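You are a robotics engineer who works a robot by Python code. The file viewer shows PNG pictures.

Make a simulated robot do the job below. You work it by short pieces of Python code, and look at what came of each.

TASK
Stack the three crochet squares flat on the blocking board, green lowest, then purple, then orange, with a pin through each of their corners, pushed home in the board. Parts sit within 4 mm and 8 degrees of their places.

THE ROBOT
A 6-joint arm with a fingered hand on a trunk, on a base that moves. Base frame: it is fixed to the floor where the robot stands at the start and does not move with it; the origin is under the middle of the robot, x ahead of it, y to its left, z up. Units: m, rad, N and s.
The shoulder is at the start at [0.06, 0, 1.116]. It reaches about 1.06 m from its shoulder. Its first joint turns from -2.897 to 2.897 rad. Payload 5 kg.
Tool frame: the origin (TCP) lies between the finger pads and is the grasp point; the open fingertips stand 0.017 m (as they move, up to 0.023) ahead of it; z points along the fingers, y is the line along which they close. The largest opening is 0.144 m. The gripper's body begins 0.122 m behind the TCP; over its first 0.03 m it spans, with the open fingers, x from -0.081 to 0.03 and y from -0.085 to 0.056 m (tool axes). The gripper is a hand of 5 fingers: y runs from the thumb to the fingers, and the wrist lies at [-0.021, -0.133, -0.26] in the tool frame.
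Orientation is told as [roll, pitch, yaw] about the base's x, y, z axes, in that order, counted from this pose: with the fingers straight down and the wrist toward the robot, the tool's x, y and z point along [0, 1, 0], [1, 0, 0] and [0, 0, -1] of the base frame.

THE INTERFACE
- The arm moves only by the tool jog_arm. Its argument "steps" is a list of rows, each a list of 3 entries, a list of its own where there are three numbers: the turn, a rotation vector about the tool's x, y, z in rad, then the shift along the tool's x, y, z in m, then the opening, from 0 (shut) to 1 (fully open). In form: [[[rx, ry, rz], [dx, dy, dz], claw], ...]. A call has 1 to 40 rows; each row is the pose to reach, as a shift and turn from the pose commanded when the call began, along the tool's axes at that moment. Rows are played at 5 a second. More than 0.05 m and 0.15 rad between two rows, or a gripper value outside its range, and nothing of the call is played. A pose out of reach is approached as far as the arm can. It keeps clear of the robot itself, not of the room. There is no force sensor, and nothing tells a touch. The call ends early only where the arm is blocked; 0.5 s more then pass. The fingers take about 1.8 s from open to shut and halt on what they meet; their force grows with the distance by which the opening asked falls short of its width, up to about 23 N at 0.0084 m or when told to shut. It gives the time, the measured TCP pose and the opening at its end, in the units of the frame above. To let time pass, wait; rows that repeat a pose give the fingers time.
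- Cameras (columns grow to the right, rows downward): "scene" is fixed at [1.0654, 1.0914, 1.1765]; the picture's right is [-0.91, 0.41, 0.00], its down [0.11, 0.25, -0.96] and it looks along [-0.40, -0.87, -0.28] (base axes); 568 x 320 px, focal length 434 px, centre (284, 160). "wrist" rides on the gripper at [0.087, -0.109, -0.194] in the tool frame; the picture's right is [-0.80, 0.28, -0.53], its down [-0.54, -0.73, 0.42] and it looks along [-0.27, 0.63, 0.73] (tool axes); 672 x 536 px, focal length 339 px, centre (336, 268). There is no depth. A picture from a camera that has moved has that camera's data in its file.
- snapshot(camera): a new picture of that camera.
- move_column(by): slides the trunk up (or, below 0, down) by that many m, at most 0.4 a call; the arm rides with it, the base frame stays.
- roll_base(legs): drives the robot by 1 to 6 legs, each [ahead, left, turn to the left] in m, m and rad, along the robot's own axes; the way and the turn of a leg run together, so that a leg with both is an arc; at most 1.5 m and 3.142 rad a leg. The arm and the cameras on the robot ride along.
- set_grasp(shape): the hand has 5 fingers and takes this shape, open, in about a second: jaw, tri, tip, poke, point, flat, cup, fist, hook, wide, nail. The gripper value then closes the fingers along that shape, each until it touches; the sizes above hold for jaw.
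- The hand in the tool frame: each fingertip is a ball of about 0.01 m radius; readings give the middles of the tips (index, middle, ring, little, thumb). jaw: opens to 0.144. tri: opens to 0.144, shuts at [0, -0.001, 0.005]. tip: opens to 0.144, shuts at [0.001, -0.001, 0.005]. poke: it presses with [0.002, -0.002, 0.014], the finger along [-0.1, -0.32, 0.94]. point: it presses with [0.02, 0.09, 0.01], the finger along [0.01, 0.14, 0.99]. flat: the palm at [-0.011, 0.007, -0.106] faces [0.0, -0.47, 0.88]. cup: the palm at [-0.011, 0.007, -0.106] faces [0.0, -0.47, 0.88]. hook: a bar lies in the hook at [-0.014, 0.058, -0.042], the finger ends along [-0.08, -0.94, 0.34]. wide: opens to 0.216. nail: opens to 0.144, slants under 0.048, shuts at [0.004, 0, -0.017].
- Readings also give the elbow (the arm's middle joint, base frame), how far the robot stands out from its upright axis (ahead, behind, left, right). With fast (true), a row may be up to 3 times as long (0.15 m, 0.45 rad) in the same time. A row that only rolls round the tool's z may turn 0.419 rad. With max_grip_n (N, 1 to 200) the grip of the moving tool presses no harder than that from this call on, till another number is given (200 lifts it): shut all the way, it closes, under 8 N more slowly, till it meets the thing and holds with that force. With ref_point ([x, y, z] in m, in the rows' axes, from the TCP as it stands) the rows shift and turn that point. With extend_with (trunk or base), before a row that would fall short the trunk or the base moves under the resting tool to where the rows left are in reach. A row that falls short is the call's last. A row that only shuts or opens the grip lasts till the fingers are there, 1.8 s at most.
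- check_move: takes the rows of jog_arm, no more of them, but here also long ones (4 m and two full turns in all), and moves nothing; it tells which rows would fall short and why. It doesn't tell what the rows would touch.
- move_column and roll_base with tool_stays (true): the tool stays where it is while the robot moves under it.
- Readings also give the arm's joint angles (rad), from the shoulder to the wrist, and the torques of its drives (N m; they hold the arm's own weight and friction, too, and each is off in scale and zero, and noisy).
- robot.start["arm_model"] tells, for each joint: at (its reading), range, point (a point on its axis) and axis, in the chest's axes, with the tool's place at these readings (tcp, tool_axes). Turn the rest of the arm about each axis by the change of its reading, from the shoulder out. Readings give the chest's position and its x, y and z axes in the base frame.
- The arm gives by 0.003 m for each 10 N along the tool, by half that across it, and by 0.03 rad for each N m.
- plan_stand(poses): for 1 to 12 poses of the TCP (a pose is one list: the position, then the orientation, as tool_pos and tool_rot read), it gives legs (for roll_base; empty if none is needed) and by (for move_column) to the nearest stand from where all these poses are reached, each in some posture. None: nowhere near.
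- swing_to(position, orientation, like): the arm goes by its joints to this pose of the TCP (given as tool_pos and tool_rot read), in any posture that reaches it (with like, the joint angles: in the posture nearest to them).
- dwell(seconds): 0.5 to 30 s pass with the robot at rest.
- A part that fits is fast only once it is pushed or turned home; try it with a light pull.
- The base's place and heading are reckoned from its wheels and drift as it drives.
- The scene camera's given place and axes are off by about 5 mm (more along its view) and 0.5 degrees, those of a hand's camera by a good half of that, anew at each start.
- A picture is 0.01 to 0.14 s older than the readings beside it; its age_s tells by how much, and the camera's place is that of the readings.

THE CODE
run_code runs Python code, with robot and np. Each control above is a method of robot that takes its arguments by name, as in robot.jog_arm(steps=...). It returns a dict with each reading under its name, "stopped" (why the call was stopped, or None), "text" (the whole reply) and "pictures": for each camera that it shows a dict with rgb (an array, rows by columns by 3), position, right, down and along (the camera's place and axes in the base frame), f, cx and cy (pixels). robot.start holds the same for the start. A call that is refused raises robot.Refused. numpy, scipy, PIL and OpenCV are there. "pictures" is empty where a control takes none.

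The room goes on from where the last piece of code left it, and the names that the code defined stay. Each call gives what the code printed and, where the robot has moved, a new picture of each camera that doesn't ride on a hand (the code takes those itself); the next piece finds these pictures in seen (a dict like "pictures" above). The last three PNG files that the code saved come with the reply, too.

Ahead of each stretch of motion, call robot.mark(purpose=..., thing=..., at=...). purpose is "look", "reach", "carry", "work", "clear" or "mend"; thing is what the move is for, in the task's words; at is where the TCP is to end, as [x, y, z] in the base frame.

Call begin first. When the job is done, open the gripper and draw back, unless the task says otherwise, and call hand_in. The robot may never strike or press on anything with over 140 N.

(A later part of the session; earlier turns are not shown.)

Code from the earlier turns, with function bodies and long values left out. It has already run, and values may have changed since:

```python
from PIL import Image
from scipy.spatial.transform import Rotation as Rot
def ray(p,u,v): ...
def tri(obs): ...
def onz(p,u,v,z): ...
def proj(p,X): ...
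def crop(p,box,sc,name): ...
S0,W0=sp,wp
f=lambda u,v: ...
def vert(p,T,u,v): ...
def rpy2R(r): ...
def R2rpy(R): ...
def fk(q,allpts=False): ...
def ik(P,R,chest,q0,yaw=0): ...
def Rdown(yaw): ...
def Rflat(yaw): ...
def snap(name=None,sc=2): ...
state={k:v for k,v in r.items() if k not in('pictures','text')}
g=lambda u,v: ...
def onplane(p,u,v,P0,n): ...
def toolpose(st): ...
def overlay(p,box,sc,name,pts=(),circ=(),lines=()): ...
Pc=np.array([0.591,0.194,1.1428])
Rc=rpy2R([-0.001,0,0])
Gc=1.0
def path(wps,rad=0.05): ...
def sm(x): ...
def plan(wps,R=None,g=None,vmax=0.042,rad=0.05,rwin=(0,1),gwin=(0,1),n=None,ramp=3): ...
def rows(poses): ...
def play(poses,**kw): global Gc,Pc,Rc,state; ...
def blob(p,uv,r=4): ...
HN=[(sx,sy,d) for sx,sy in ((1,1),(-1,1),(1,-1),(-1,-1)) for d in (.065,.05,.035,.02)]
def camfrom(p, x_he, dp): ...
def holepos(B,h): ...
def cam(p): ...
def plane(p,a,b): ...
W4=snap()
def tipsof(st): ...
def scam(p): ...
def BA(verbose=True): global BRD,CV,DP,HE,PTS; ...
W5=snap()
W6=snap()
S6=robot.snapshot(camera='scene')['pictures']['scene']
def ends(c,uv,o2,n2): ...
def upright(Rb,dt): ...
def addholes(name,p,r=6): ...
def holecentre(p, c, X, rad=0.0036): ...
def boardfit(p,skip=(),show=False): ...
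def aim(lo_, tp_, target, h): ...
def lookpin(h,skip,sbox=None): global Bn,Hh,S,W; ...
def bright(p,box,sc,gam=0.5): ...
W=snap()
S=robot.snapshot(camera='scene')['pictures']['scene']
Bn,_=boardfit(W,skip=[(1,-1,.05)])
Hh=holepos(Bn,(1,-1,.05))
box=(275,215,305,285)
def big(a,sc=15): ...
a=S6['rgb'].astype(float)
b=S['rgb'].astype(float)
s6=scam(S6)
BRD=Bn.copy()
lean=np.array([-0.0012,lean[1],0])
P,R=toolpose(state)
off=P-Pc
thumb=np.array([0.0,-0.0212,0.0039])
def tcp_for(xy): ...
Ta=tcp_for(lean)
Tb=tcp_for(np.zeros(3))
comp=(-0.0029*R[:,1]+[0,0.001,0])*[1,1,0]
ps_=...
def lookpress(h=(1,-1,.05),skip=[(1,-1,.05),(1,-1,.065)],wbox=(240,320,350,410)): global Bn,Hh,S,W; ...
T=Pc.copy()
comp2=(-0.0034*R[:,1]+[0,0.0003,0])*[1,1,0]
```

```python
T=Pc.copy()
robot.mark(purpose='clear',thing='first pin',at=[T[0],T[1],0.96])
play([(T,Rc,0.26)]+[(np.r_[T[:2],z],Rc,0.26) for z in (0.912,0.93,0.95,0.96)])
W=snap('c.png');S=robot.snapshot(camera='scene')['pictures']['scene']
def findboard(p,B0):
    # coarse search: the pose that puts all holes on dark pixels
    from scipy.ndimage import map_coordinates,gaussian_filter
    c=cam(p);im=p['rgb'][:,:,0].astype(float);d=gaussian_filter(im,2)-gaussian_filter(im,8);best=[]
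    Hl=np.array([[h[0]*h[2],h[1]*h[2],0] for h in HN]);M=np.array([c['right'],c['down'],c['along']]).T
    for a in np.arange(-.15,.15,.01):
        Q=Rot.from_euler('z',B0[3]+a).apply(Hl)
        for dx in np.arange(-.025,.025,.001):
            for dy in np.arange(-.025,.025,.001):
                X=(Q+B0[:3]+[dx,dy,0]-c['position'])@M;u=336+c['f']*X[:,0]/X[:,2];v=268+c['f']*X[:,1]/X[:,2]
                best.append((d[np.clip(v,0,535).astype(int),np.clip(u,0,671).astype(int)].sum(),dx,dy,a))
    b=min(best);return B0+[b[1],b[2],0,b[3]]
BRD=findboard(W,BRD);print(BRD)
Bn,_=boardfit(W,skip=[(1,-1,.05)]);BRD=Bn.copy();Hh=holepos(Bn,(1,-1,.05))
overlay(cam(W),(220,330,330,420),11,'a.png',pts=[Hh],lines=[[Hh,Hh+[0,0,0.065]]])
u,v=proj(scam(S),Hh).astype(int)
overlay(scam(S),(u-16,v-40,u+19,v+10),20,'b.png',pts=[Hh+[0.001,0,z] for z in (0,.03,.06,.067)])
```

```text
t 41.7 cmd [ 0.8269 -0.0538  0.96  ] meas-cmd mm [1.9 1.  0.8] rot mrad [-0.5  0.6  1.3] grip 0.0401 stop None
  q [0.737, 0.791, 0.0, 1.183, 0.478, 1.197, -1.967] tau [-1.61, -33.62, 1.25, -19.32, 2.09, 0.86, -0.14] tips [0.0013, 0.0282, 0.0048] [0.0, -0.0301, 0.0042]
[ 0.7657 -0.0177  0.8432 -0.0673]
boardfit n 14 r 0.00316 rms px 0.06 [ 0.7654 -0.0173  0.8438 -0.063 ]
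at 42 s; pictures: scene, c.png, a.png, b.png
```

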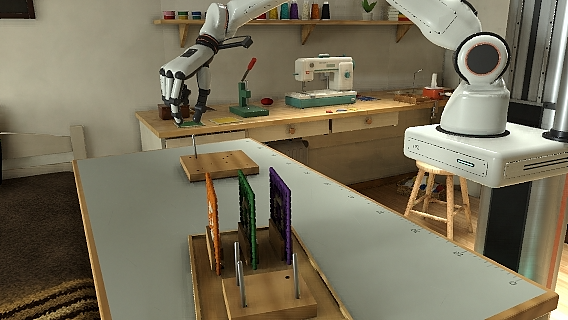

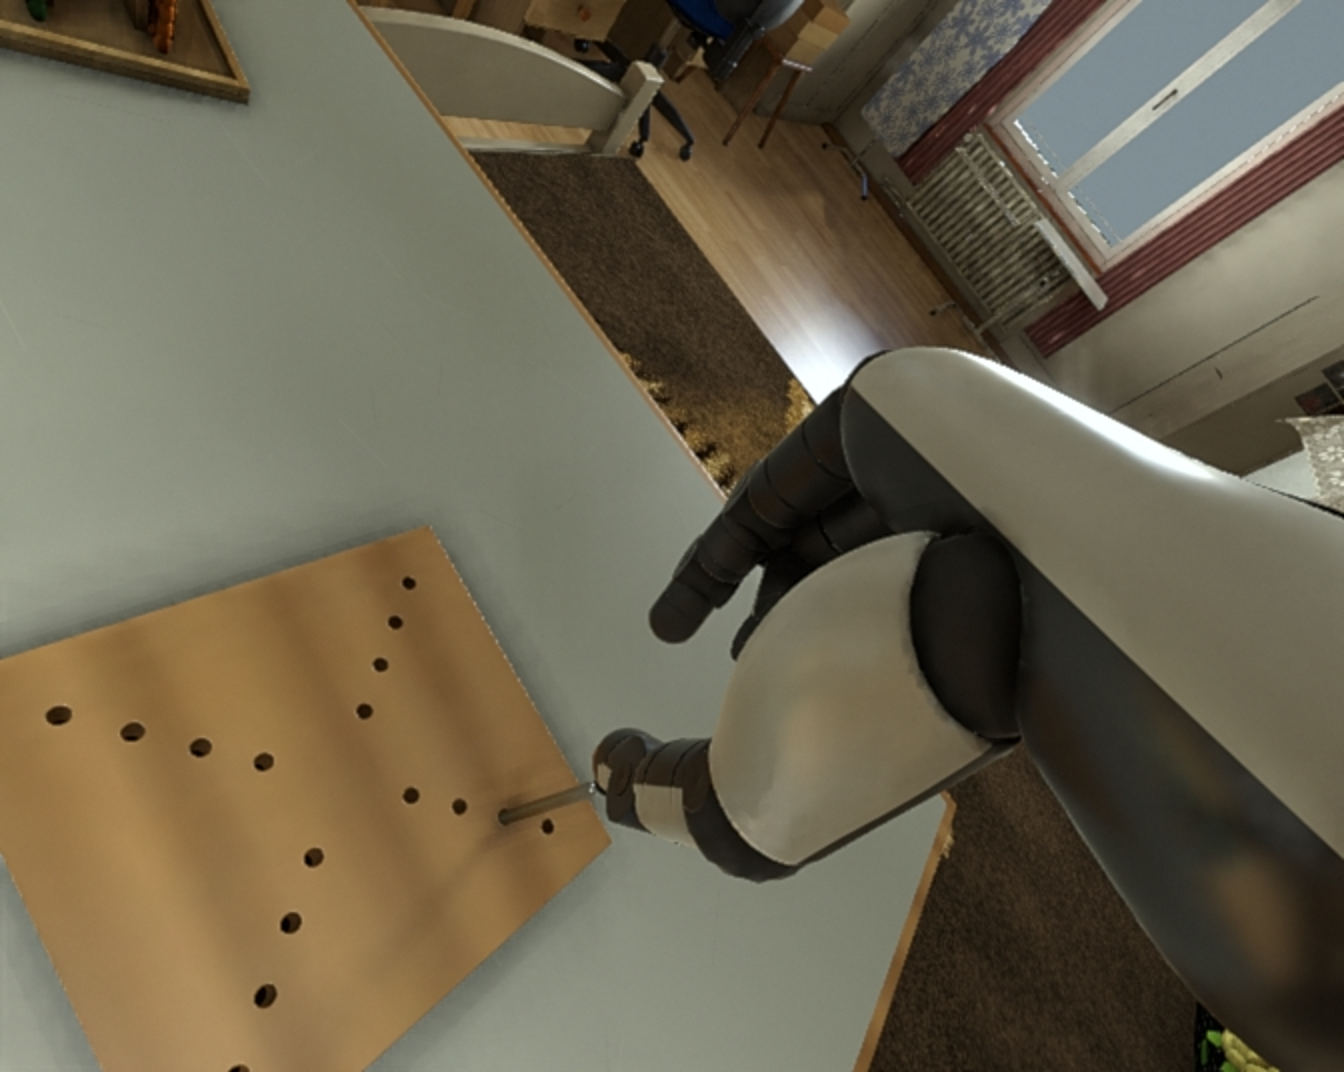

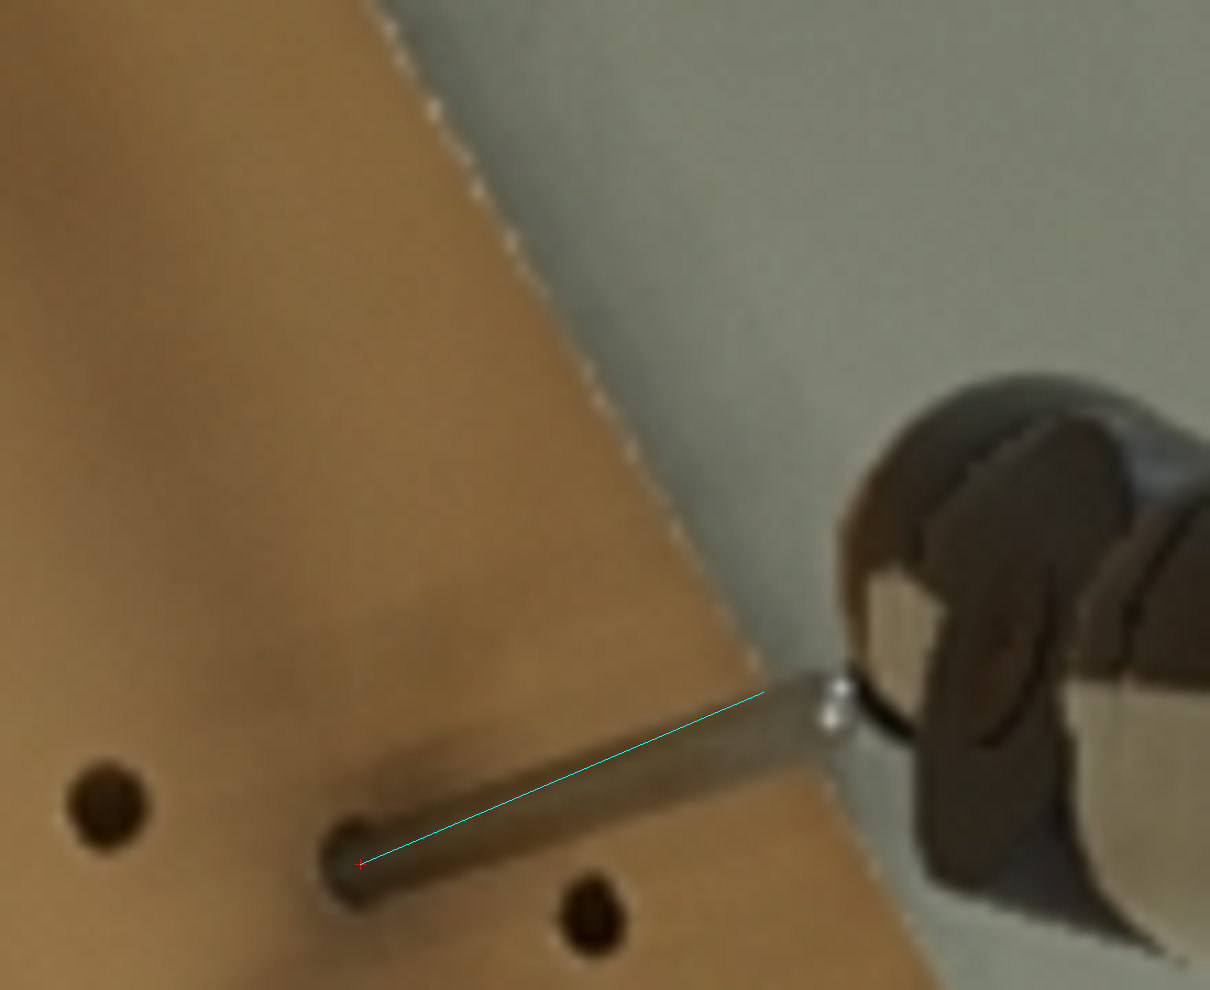

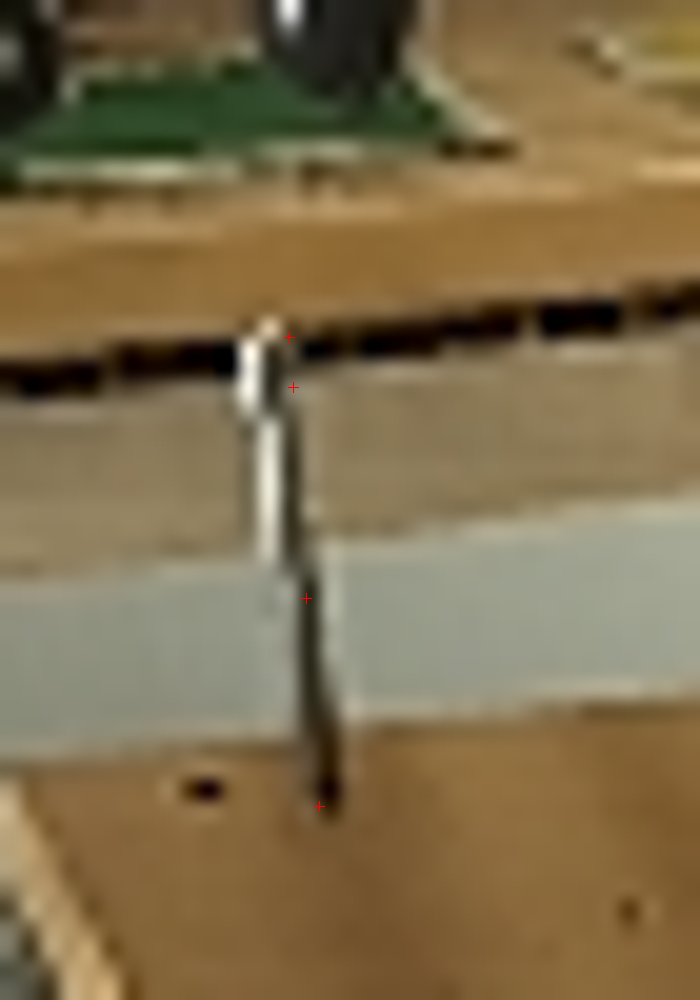

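```python
NAT=np.array([0,-0.09,1.]);NAT/=np.linalg.norm(NAT)
GP=np.array([0.0015,-0.0005,0.005])   # where the pin should pass between the tips
def align(Rb,dt,dw):
    v=Rb@dt;ax=np.cross(v,dw);s=np.linalg.norm(ax);return Rot.from_rotvec(ax/s*np.arcsin(s)).as_matrix()@Rb
def grasp_pose(top,base,below=0.015):
    d=(base-top)/np.linalg.norm(base-top);Rg=align(Rdown(0.6),NAT,d)
    return top+d*below-Rg@GP,Rg,d
top,base=PTS['Dt2'],PTS['Db2']
Tg,Rg,d=grasp_pose(top,base)
Th=Tg-d*0.028
ps_=plan([[Pc[0],Pc[1]+0.03,1.01],[Th[0],Th[1]-0.01,1.02],Th],R=Rg,g=0.2,rad=[0.05,0.07],rwin=(0.1,0.8))
print(len(ps_),robot.check_move(steps=rows(ps_))['text'])
robot.mark(purpose='reach',thing='second pin',at=Tg.tolist())
play(ps_)
def lookblock(top,base):
    global W,S
    W=snap();S=robot.snapshot(camera='scene')['pictures']['scene']
    overlay(cam(W),(260,310,350,390),13,'a.png',pts=[top,base])
    u,v=proj(scam(S),base).astype(int)
    overlay(scam(S),(u-25,v-75,u+25,v+10),13,'b.png',pts=[top,base]);print('scene box',u-25,v-75)
lookblock(top,base)
```

```text
22 every row is in reach
fingertips at the last pose, as now bent (base frame): [[0.876, 0.664, 0.923], [0.856, 0.629, 0.992], [0.864, 0.607, 1.003], [0.873, 0.592, 1.011], [0.829, 0.63, 0.921]]
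t 47.3 cmd [0.8536 0.6466 0.9268] meas-cmd mm [ 1.5 -2.1  1. ] rot mrad [-4.2  3.9  1. ] grip 0.0303 stop None
  q [-0.379, 0.609, 0.0, 1.566, 0.433, 0.391, -0.749] tau [-1.52, -31.14, 0.19, -19.05, 0.58, -1.34, -0.17] tips [-0.0004, 0.0251, 0.005] [0.0005, -0.0273, 0.004]
scene box 272 222
at 47 s; pictures: scene, a.png, b.png
```

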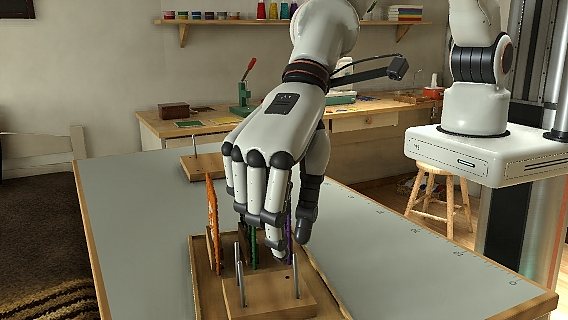

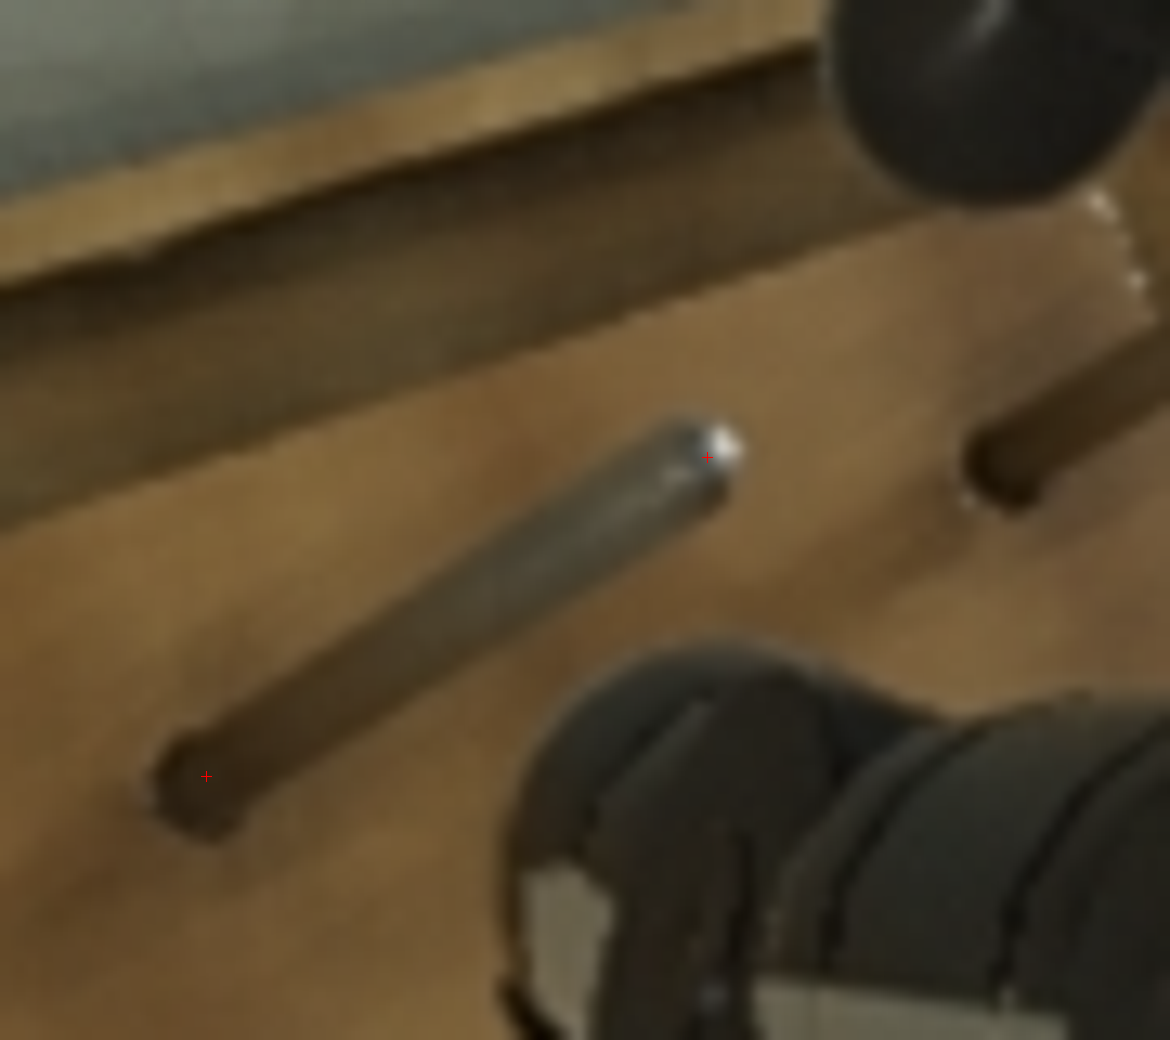

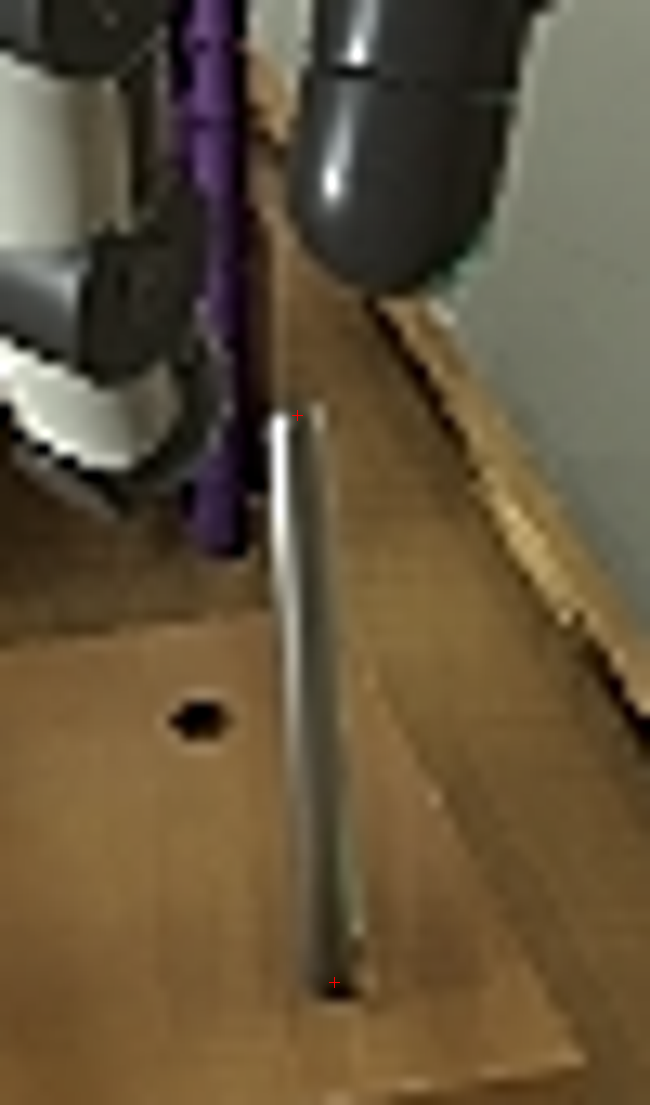

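```python
def pickpin(name,uvt,uvb,lift=0.05):
    global W,S,Wg
    c=cam(W);P,R=toolpose(state)
    top=onz(c,*uvt,0.909);base=onz(c,*uvb,0.8449)
    Tg,Rg,d=grasp_pose(top,base);print('top',top,'base',base,'d',d)
    T=Pc+(Tg-P);Rn=Rg@R.T@Rc
    robot.mark(purpose='reach',thing=name,at=T.tolist())
    ps_=plan([T-d*0.018,T],R=Rn,g=0.13,vmax=0.012,rad=0.008,ramp=1,rwin=(0,.5),gwin=(.4,1))
    ps_+=[(T,Rn,0.0)]
    play(ps_,max_grip_n=5)
    Wg=snap()
    sep=np.linalg.norm(np.array(state['fingertips'][0])-state['fingertips'][4]);print('tip separation',sep)
    if sep>0.0205:
        robot.mark(purpose='carry',thing=name,at=(T-d*lift).tolist())
        play([(T-d*z,Rn,0.0) for z in (0.004,0.012,0.023,0.037,lift)])
    W=snap();S=robot.snapshot(camera='scene')['pictures']['scene']
    P,R=toolpose(state);lo_=P+R@(GP+NAT*0.068);tp_=P+R@(GP-NAT*0.015)
    overlay(cam(W),(260,310,350,390),13,'a.png',pts=[tp_,lo_])
    u,v=proj(scam(S),lo_).astype(int)
    overlay(scam(S),(u-25,v-75,u+25,v+10),13,'b.png',pts=[lo_,P+R@(GP+NAT*0.02)]);print('scene box',u-25,v-75)
    Image.fromarray(np.hstack([bright(p,(310,315,350,355),12) for p in (Wg,W)])).save('c.png')
pickpin('second pin',(260+692/13,310+466/13),(260+204/13,310+787/13))
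```

```text
top [0.8505 0.6481 0.909 ] base [0.8473 0.6483 0.8449] d [-0.0497  0.0039 -0.9988]
t 50.1 cmd [0.8494 0.649  0.898 ] meas-cmd mm [-0.5  0.5  0.3] rot mrad [-5.7  3.9  1.4] grip 0.0 stop None
  q [-0.393, 0.642, 0.0, 1.597, 0.552, 0.307, -0.827] tau [-0.96, -30.67, 0.73, -18.99, 0.32, -1.47, -0.16] tips [0.0022, 0.009, 0.0071] [-0.0002, -0.0122, 0.0044]
tip separation 0.021505580671072336
t 51.6 cmd [0.8519 0.6488 0.9479] meas-cmd mm [0.4 1.4 0.2] rot mrad [-2.4  2.5  0.5] grip 0.0 stop None
  q [-0.391, 0.579, 0.0, 1.566, 0.368, 0.401, -0.686] tau [-1.52, -30.21, 0.54, -19.91, 0.52, -1.45, -0.12] tips [0.0015, 0.0096, 0.006] [0.0, -0.0123, 0.0039]
scene box 273 203
at 52 s; pictures: scene, a.png, b.png, c.png
```

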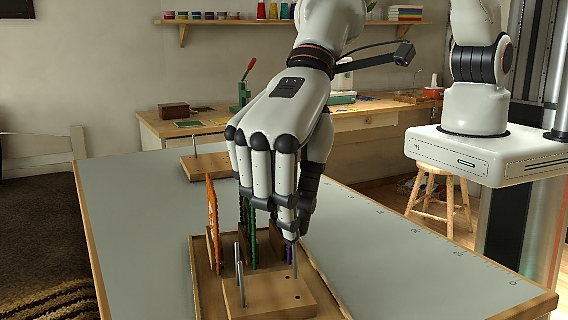

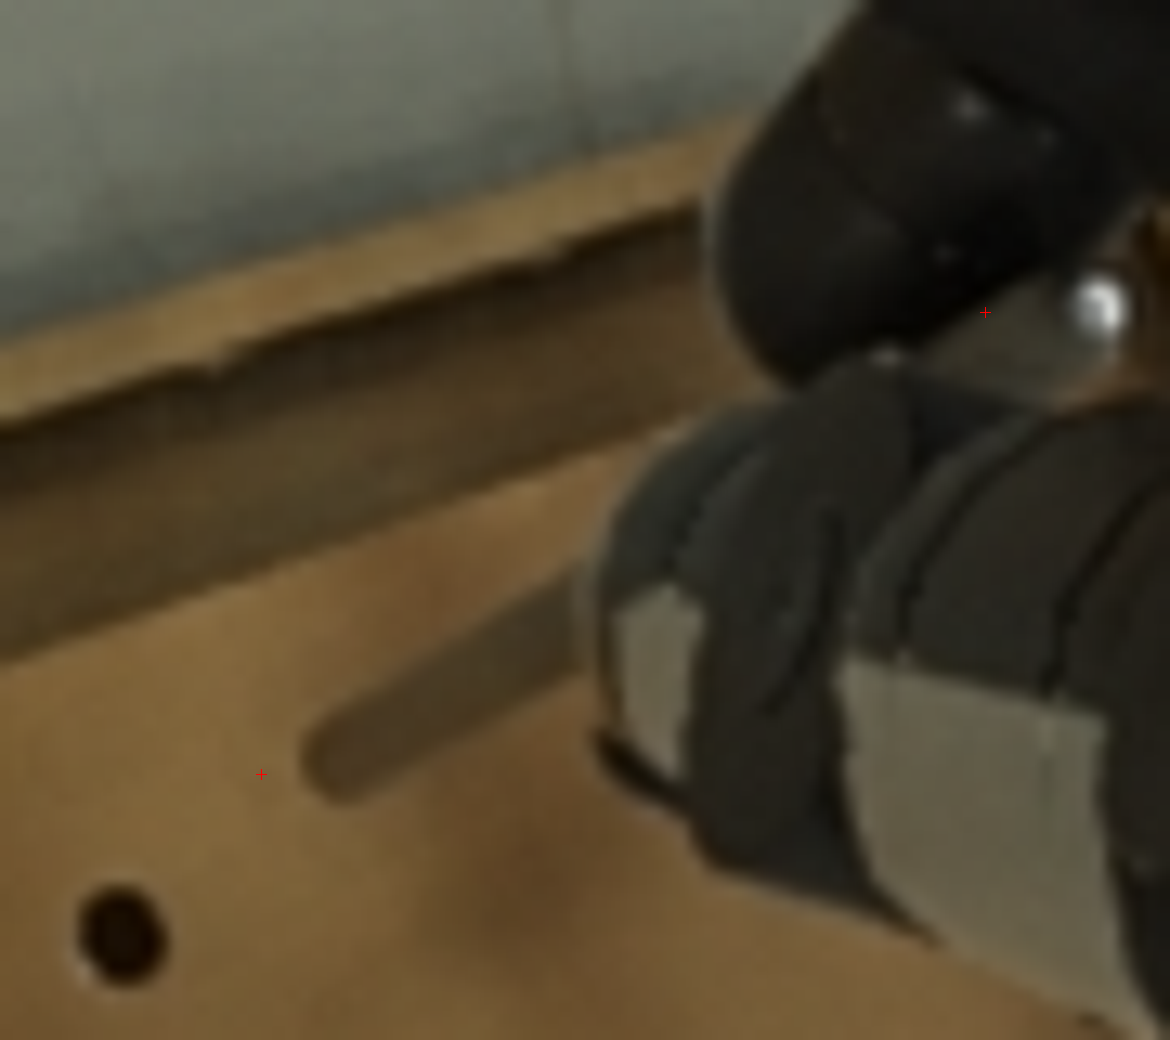

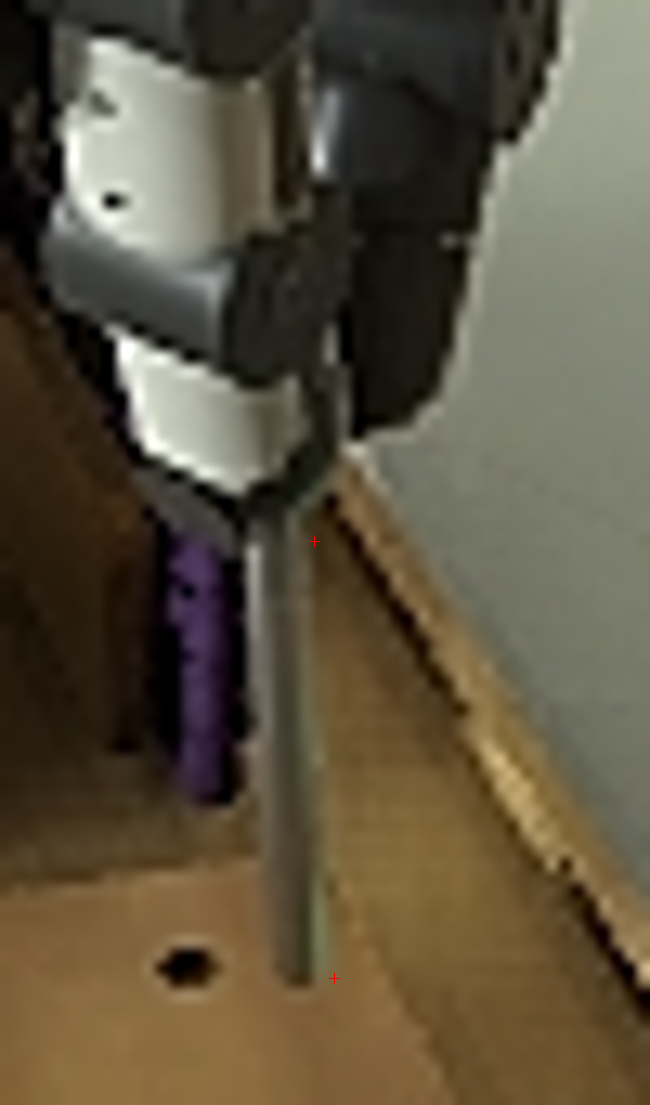

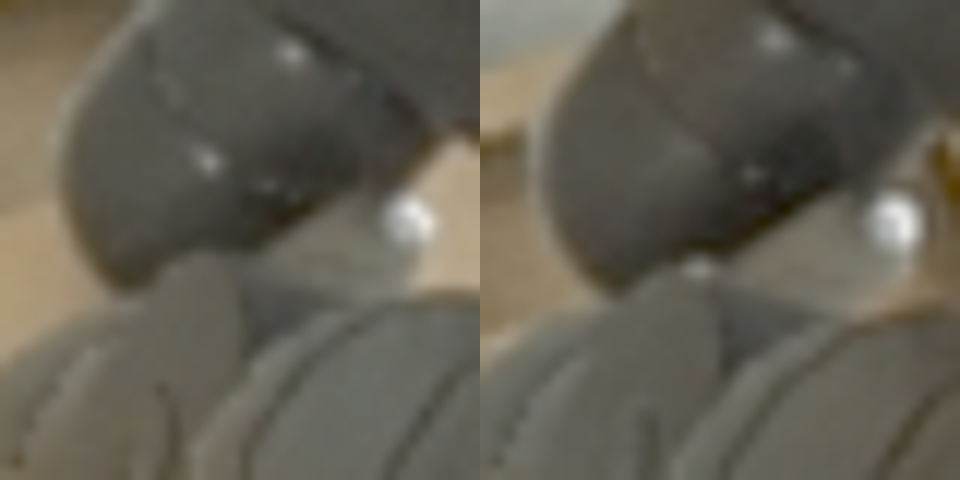

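```python
def pinline(wl,wt,s1,s2,du=0):
    c=cam(W);s=scam(S);P,R=toolpose(state)
    o2,n2=plane(s,(s1[0]+du,s1[1]),(s2[0]+du,s2[1]))
    lo_=onplane(c,*wl,o2,n2);tp_=onplane(c,*wt,o2,n2);d=(lo_-tp_)/np.linalg.norm(lo_-tp_)
    lt,tt=R.T@(lo_-P),R.T@(tp_-P)
    print('low',lo_,lt,'top',tp_,tt,'len',np.linalg.norm(lo_-tp_),'dir',R.T@d,'at tips',tt+(lt-tt)*(0.005-tt[2])/(lt[2]-tt[2]))
    return lo_,tp_
lo_,tp_=pinline((260+348/13,310+757/13),(260+1072/13,310+322/13),(273+280/13,203+550/13),(273+303/13,203+960/13))
w=robot.snapshot(camera='wrist');print(w['taken'],w['text'])
Image.fromarray(np.hstack([bright(p,(310,315,350,355),12) for p in (Wg,W,w['pictures']['wrist'])])).save('c.png')
```

```text
low [0.8506 0.6498 0.881 ] [-0.0015 -0.0052  0.0669] top [0.8546 0.6485 0.9603] [-0.0023  0.0017 -0.0122] len 0.0794287206396192 dir [ 0.0098 -0.0865  0.9962] at tips [-0.0021  0.0002  0.005 ]
 taken
at 52 s; pictures: c.png
```

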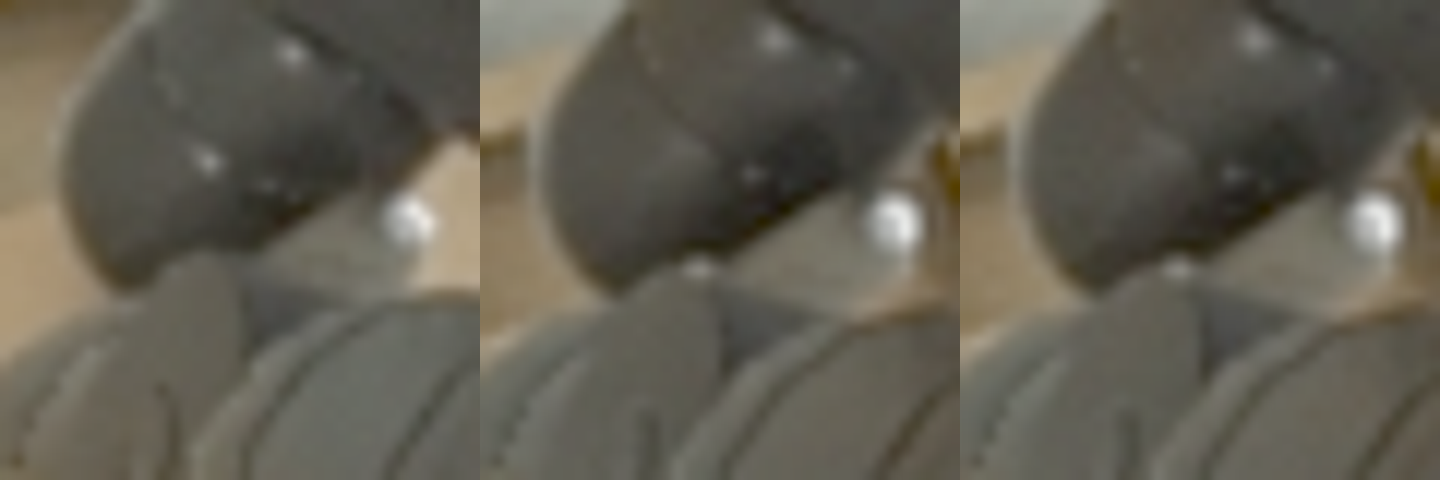

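```python
def carrypin(name,lo_,tp_,h,yaw=0.5,hover=0.011):
    P,R=toolpose(state);plow=R.T@(lo_-P);pdir=R.T@(lo_-tp_);pdir/=np.linalg.norm(pdir)
    RI=upright(Rdown(yaw),pdir);T=holepos(BRD,h)+[0,0,hover]-RI@plow-[0.001,0,0]
    ps_=plan([[Pc[0]-0.005,Pc[1]+0.003,1.07],[T[0],T[1]+0.02,1.07],T+[0,0,0.03],T],R=RI,rad=[0.06,0.10,0.02],rwin=(0.15,0.8))
    print(len(ps_),robot.check_move(steps=rows(ps_))['text'][:25])
    robot.mark(purpose='carry',thing=name,at=T.tolist())
    play(ps_)
    lookhole(h,plow,plow-pdir*0.0795)
    return plow,pdir
DONE=[(1,-1,.05)]
def lookhole(h,plow=None,ptop=None):
    global W,S,Bn,Hh,SB
    W=snap();S=robot.snapshot(camera='scene')['pictures']['scene']
    Bn,_=boardfit(W,skip=DONE+[h]);Hh=holepos(Bn,h);P,R=toolpose(state)
    ex=[P+R@x for x in (plow,ptop) if x is not None]
    print('hole',Hh,'expected ends',ex)
    overlay(cam(W),(262,322,352,392),13,'a.png',pts=[Hh]+ex,lines=[[Hh,Hh+[0,0,0.09]]])
    u,v=proj(scam(S),Hh).astype(int);SB=(u-16,v-40);print('scene box',SB)
    overlay(scam(S),(u-16,v-40,u+19,v+10),20,'b.png',pts=[Hh+[0,0,z] for z in (0,.03,.06)])
H2=(-1,-1,.05)
plow,pdir=carrypin('second pin',lo_,tp_,H2)
```

```text
26 every row is in reach
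fin
t 57.8 cmd [ 0.7098 -0.0625  0.9219] meas-cmd mm [ 1.8 -0.5 -0.1] rot mrad [-1.   3.5  1.6] grip 0.0 stop None
  q [0.885, 0.654, 0.0, 1.52, 0.557, 1.185, -2.224] tau [-1.53, -30.82, 0.49, -16.96, 2.11, 1.36, -0.14] tips [0.0019, 0.0089, 0.0065] [0.0003, -0.0118, 0.004]
boardfit n 12 r 0.00312 rms px 0.07 [ 0.7641 -0.0176  0.8441 -0.0647]
hole [ 0.711  -0.0643  0.8441] expected ends [array([ 0.7129, -0.0647,  0.8547]), array([ 0.7132, -0.0646,  0.9342])]
scene box (np.int64(215), np.int64(114))
at 58 s; pictures: scene, a.png, b.png
```

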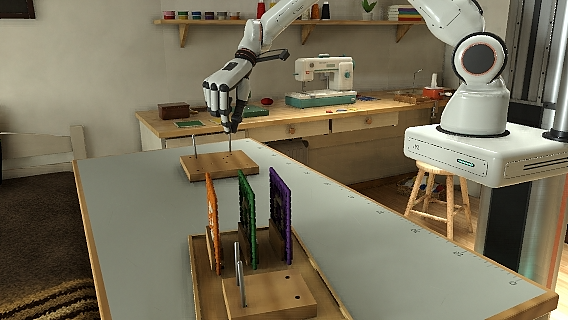

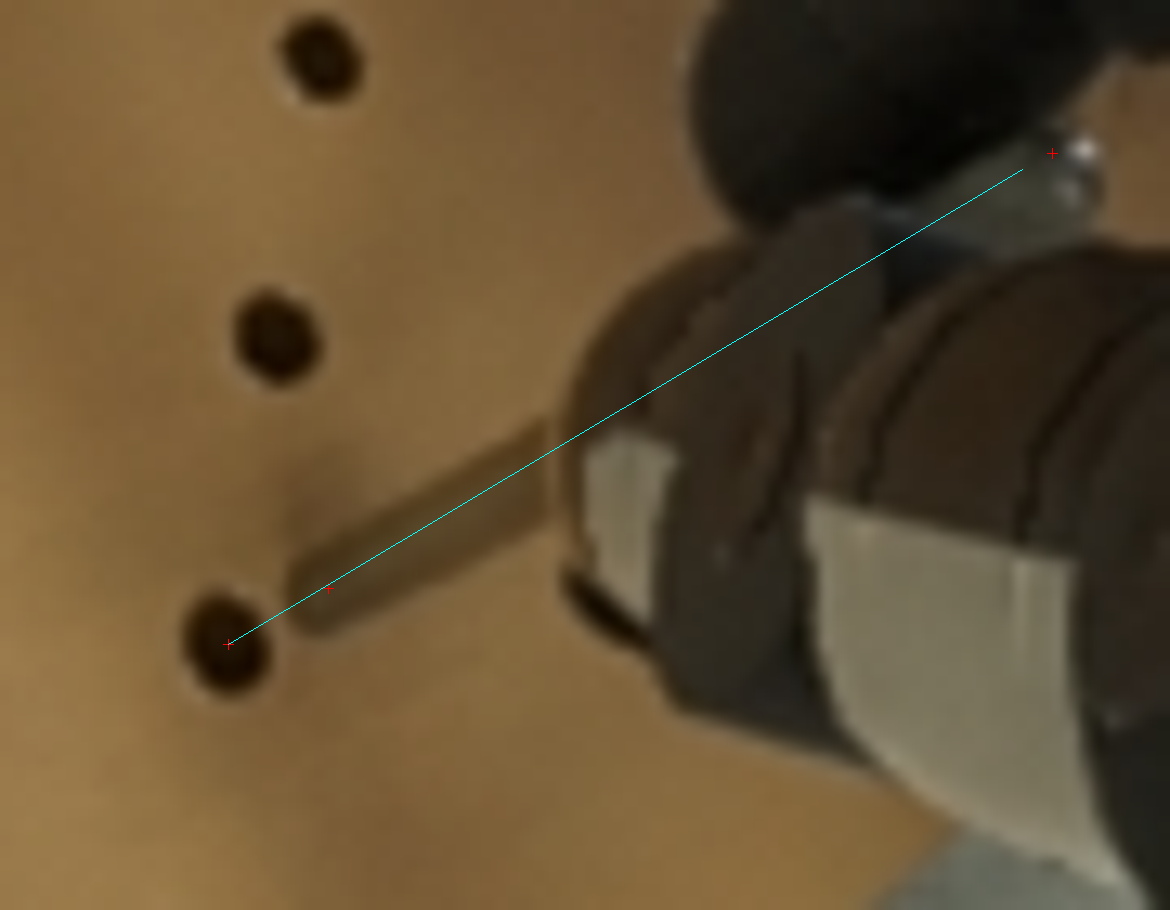

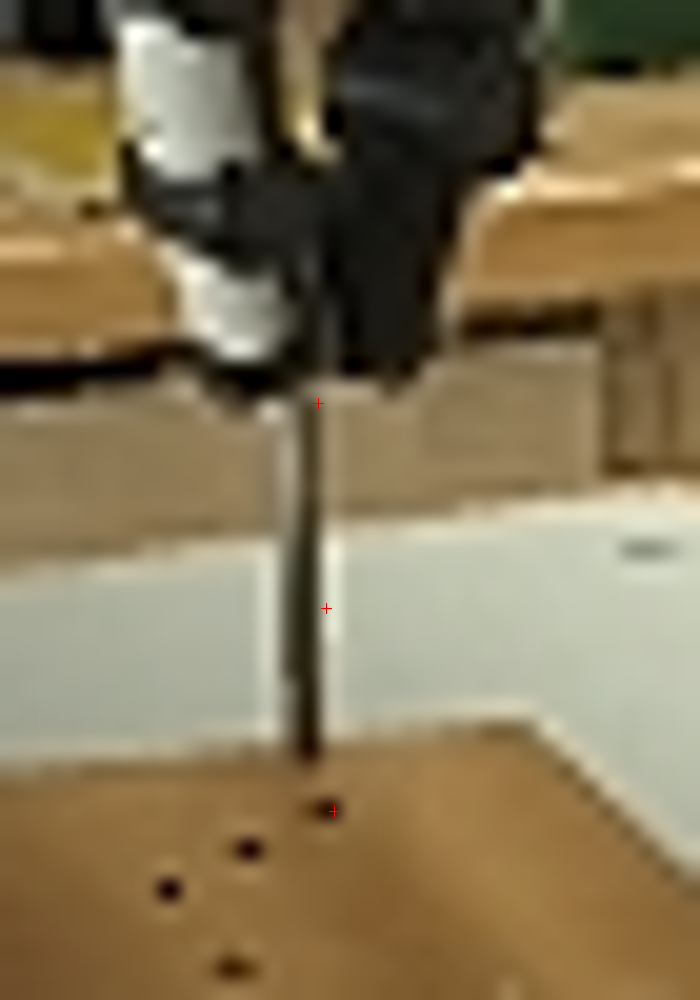

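```python
lo_=onz(cam(W),262+328/13,322+590/13,0.8544);print(lo_-Hh)
T=Pc+(Hh+[0,0,0.0045]-lo_)
robot.mark(purpose='carry',thing='second pin',at=T.tolist())
play(plan([T],n=2,ramp=0))
lookhole(H2,plow)
```

```text
[ 0.002  -0.0006  0.0103]
t 58.5 cmd [ 0.7078 -0.0619  0.9161] meas-cmd mm [ 1.9 -0.3  0.4] rot mrad [-0.   1.8  1.6] grip 0.0 stop None
  q [0.887, 0.656, 0.0, 1.534, 0.565, 1.176, -2.234] tau [-2.11, -29.96, 0.93, -17.79, 2.1, 1.32, -0.13] tips [0.0019, 0.0089, 0.0065] [0.0003, -0.0118, 0.004]
boardfit n 0 r nan rms px nan [ 0.7654 -0.0173  0.8438 -0.063 ]
hole [ 0.7124 -0.0641  0.8438] expected ends [array([ 0.7111, -0.0638,  0.8494])]
scene box (np.int64(215), np.int64(114))
at 59 s; pictures: scene, a.png, b.png
```

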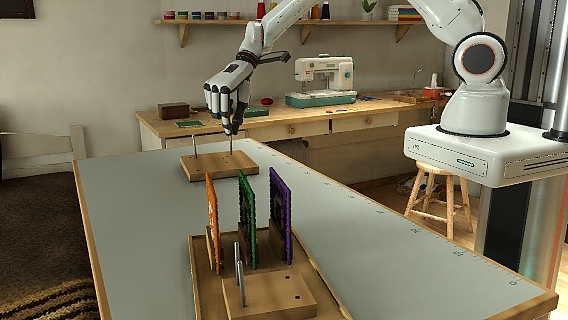

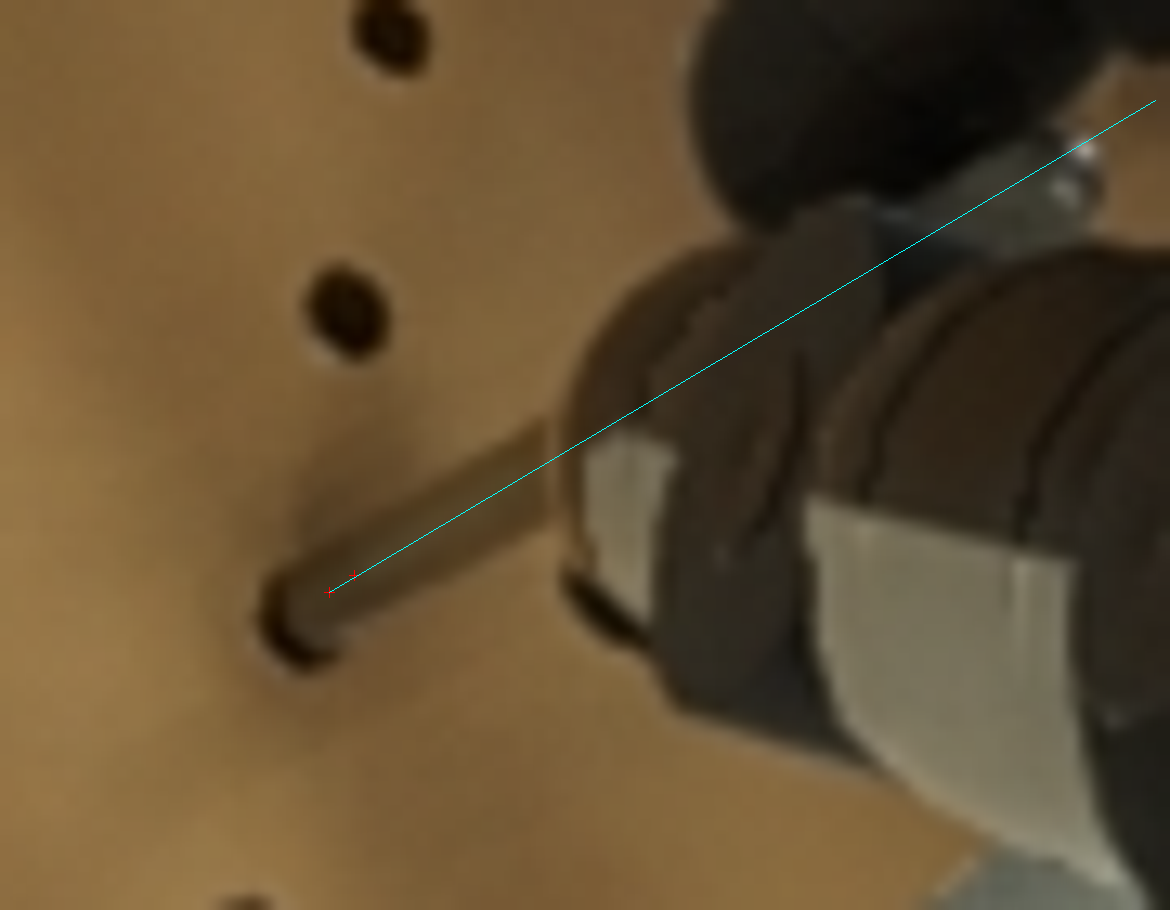

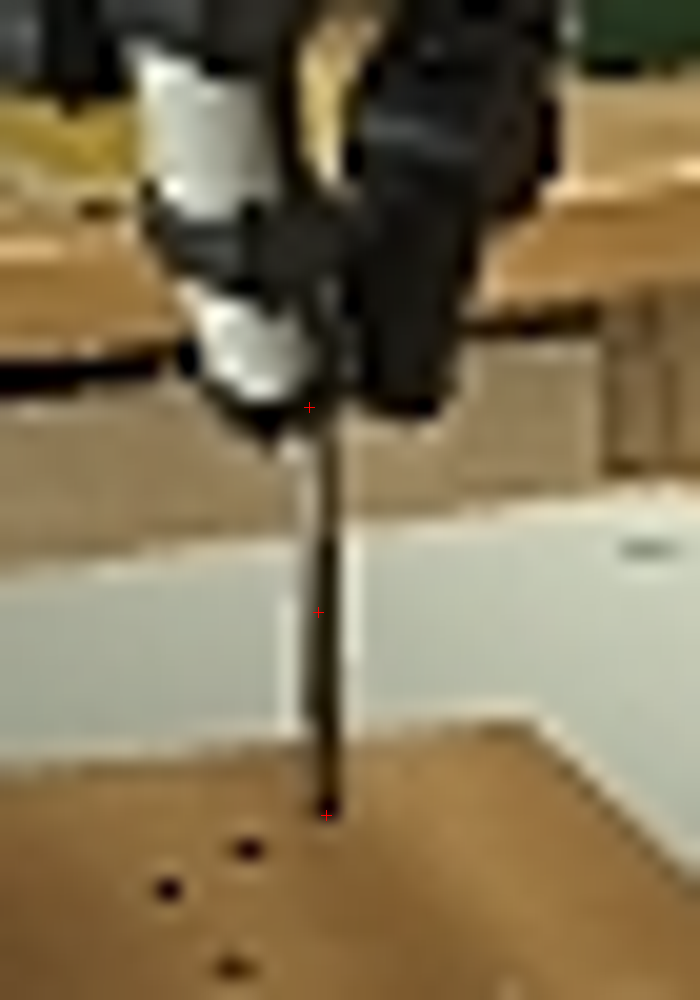

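```python
_bf=boardfit
def boardfit(p,skip=(),show=False):
    global BRD
    from scipy.ndimage import gaussian_filter
    c=cam(p);im=p['rgb'][:,:,0].astype(float);d=gaussian_filter(im,2)-gaussian_filter(im,8);best=[]
    Q=np.array([holepos(BRD,h) for h in HN if h not in skip]);M=np.array([c['right'],c['down'],c['along']]).T
    for dx in np.arange(-.006,.0061,.0005):
        for dy in np.arange(-.006,.0061,.0005):
            X=(Q+[dx,dy,0]-c['position'])@M;u=336+c['f']*X[:,0]/X[:,2];v=268+c['f']*X[:,1]/X[:,2]
            best.append((d[np.clip(v,0,535).astype(int),np.clip(u,0,671).astype(int)].sum(),dx,dy))
    b=min(best);keep=BRD;BRD=BRD+[b[1],b[2],0,0]
    try: return _bf(p,skip)
    finally: BRD=keep
Bn,_=boardfit(W,skip=DONE+[H2]);Hh=holepos(Bn,H2)
lo_=onz(cam(W),262+328/13,322+590/13,Hh[2]+0.0045);tp_=onz(cam(W),262+1052/13,322+182/13,Hh[2]+0.084);print(lo_-Hh,tp_-Hh)
def insertpin(name,lo_,tp_,Hh,depth=0.0195):
    # over the mouth, then in; the hand rights the pin about its lower end during the first millimetres
    h0=lo_[2]-Hh[2];d=(lo_-tp_)/np.linalg.norm(lo_-tp_);ax=np.cross(d,[0,0,-1.]);ps_=[]
    for fr,h in [(0,h0-0.0005),(0,h0-0.003),(.3,h0-0.006),(.7,-0.006),(1,-0.011),(1,-0.015),(1,-0.018),(1,-depth)]:
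        D=Rot.from_rotvec(ax*fr).as_matrix();ps_.append((Hh+[0,0,h]+D@(Pc-lo_),D@Rc,0.0))
    robot.mark(purpose='work',thing=name,at=ps_[-1][0].tolist())
    play(ps_)
lo_[0]=Hh[0]+(lo_[0]-Hh[0])*.5;tp_[0]=Hh[0]-0.0015
insertpin('second pin',lo_,tp_,Hh)
lookhole(H2,plow)
print(np.array(state['tool_pos'])-Hh)
```

```text
boardfit n 12 r 0.00308 rms px 0.07 [ 0.7636 -0.0177  0.8423 -0.0626]
[-0.      0.0008  0.0045] [-0.0004 -0.0002  0.084 ]
t 60.6 cmd [ 0.7091 -0.0618  0.8921] meas-cmd mm [ 0.5 -0.5  0.1] rot mrad [ 1.1 -3.5  4.4] grip 0.0 stop None
  q [0.88, 0.691, 0.0, 1.538, 0.585, 1.133, -2.243] tau [-1.47, -30.01, 1.03, -16.85, 2.09, 0.59, -0.4] tips [0.0022, 0.0056, 0.0044] [0.0028, -0.0097, 0.0046]
boardfit n 11 r 0.00311 rms px 0.08 [ 0.7647 -0.017   0.8438 -0.0644]
hole [ 0.7116 -0.0637  0.8438] expected ends [array([ 0.7102, -0.0646,  0.8251])]
scene box (np.int64(215), np.int64(114))
[-0.002   0.0014  0.0484]
at 61 s; pictures: scene, a.png, b.png
```

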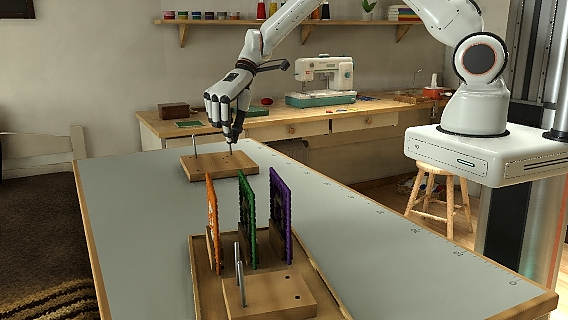

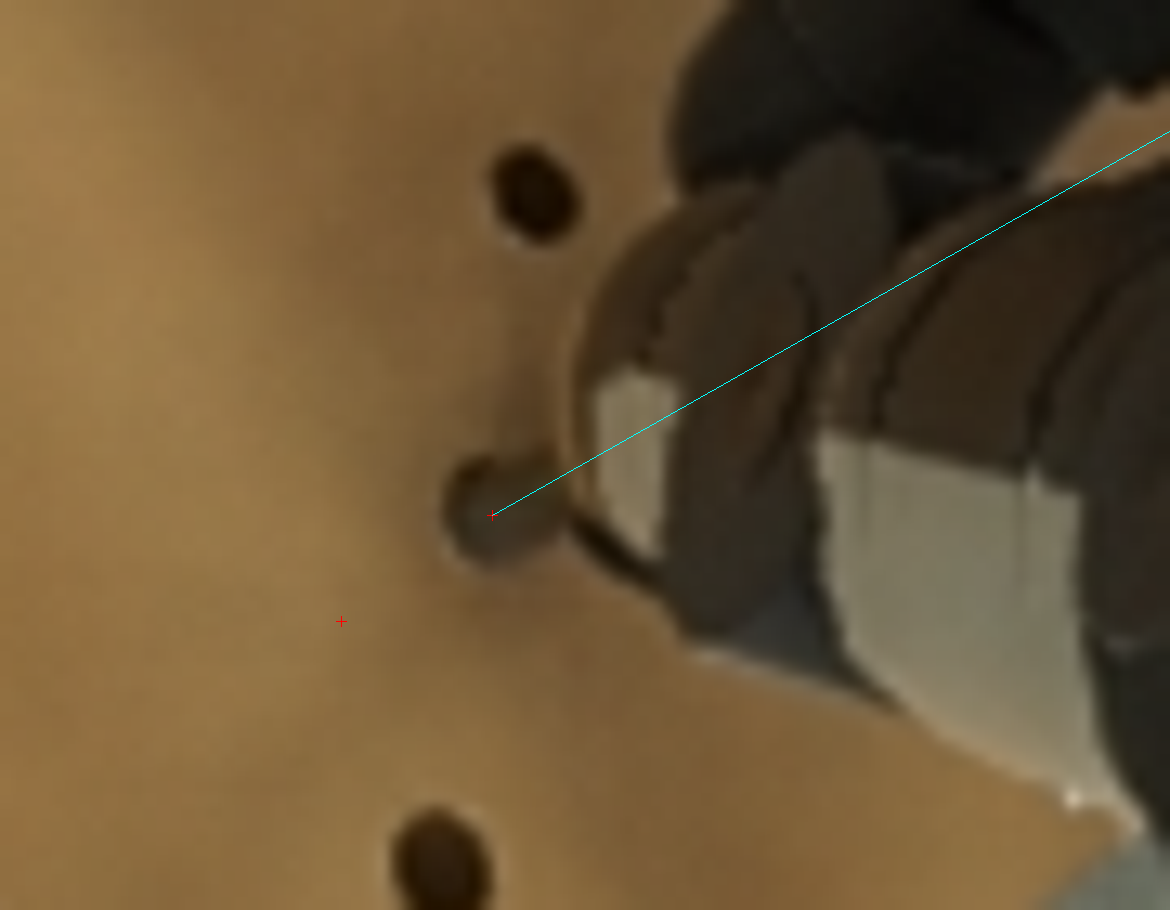

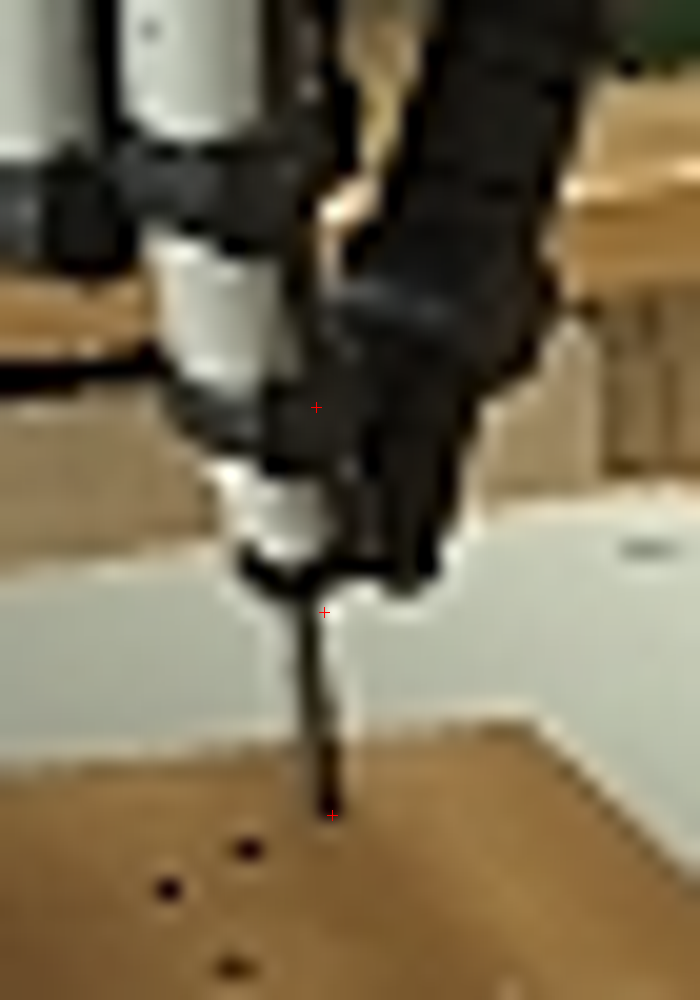

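```python
def release(name,h,z1=0.945):
    T=Pc.copy()
    robot.mark(purpose='clear',thing=name,at=[T[0],T[1],z1])
    play([(T,Rc,0.13)]+[(np.r_[T[:2],T[2]+(z1-T[2])*a],Rc,0.2) for a in (.15,.45,.8,1)])
    global W,S,Bn,Hh,SB
    W=snap();S=robot.snapshot(camera='scene')['pictures']['scene']
    Bn,_=boardfit(W,skip=DONE+[h]);Hh=holepos(Bn,h)
    overlay(cam(W),(245,330,335,400),13,'a.png',pts=[Hh,Hh+[0,0,0.065]])
    u,v=proj(scam(S),Hh).astype(int);SB=(u-16,v-40);print('scene box',SB)
    overlay(scam(S),(u-16,v-40,u+19,v+10),20,'b.png',pts=[Hh+[0,0,z] for z in (0,.03,.06,.067)])
release('second pin',H2)
```

```text
t 63.0 cmd [ 0.7091 -0.0618  0.945 ] meas-cmd mm [ 0.6  0.7 -0.2] rot mrad [ 1.1 -3.5  4.4] grip 0.0284 stop None
  q [0.878, 0.613, 0.0, 1.52, 0.513, 1.208, -2.18] tau [-1.87, -29.6, 0.66, -18.06, 2.08, 1.38, -0.1] tips [-0.0003, 0.0244, 0.006] [0.0002, -0.0249, 0.004]
boardfit n 14 r 0.00306 rms px 0.08 [ 0.7639 -0.0177  0.8433 -0.0641]
scene box (np.int64(215), np.int64(114))
at 63 s; pictures: scene, a.png, b.png
```

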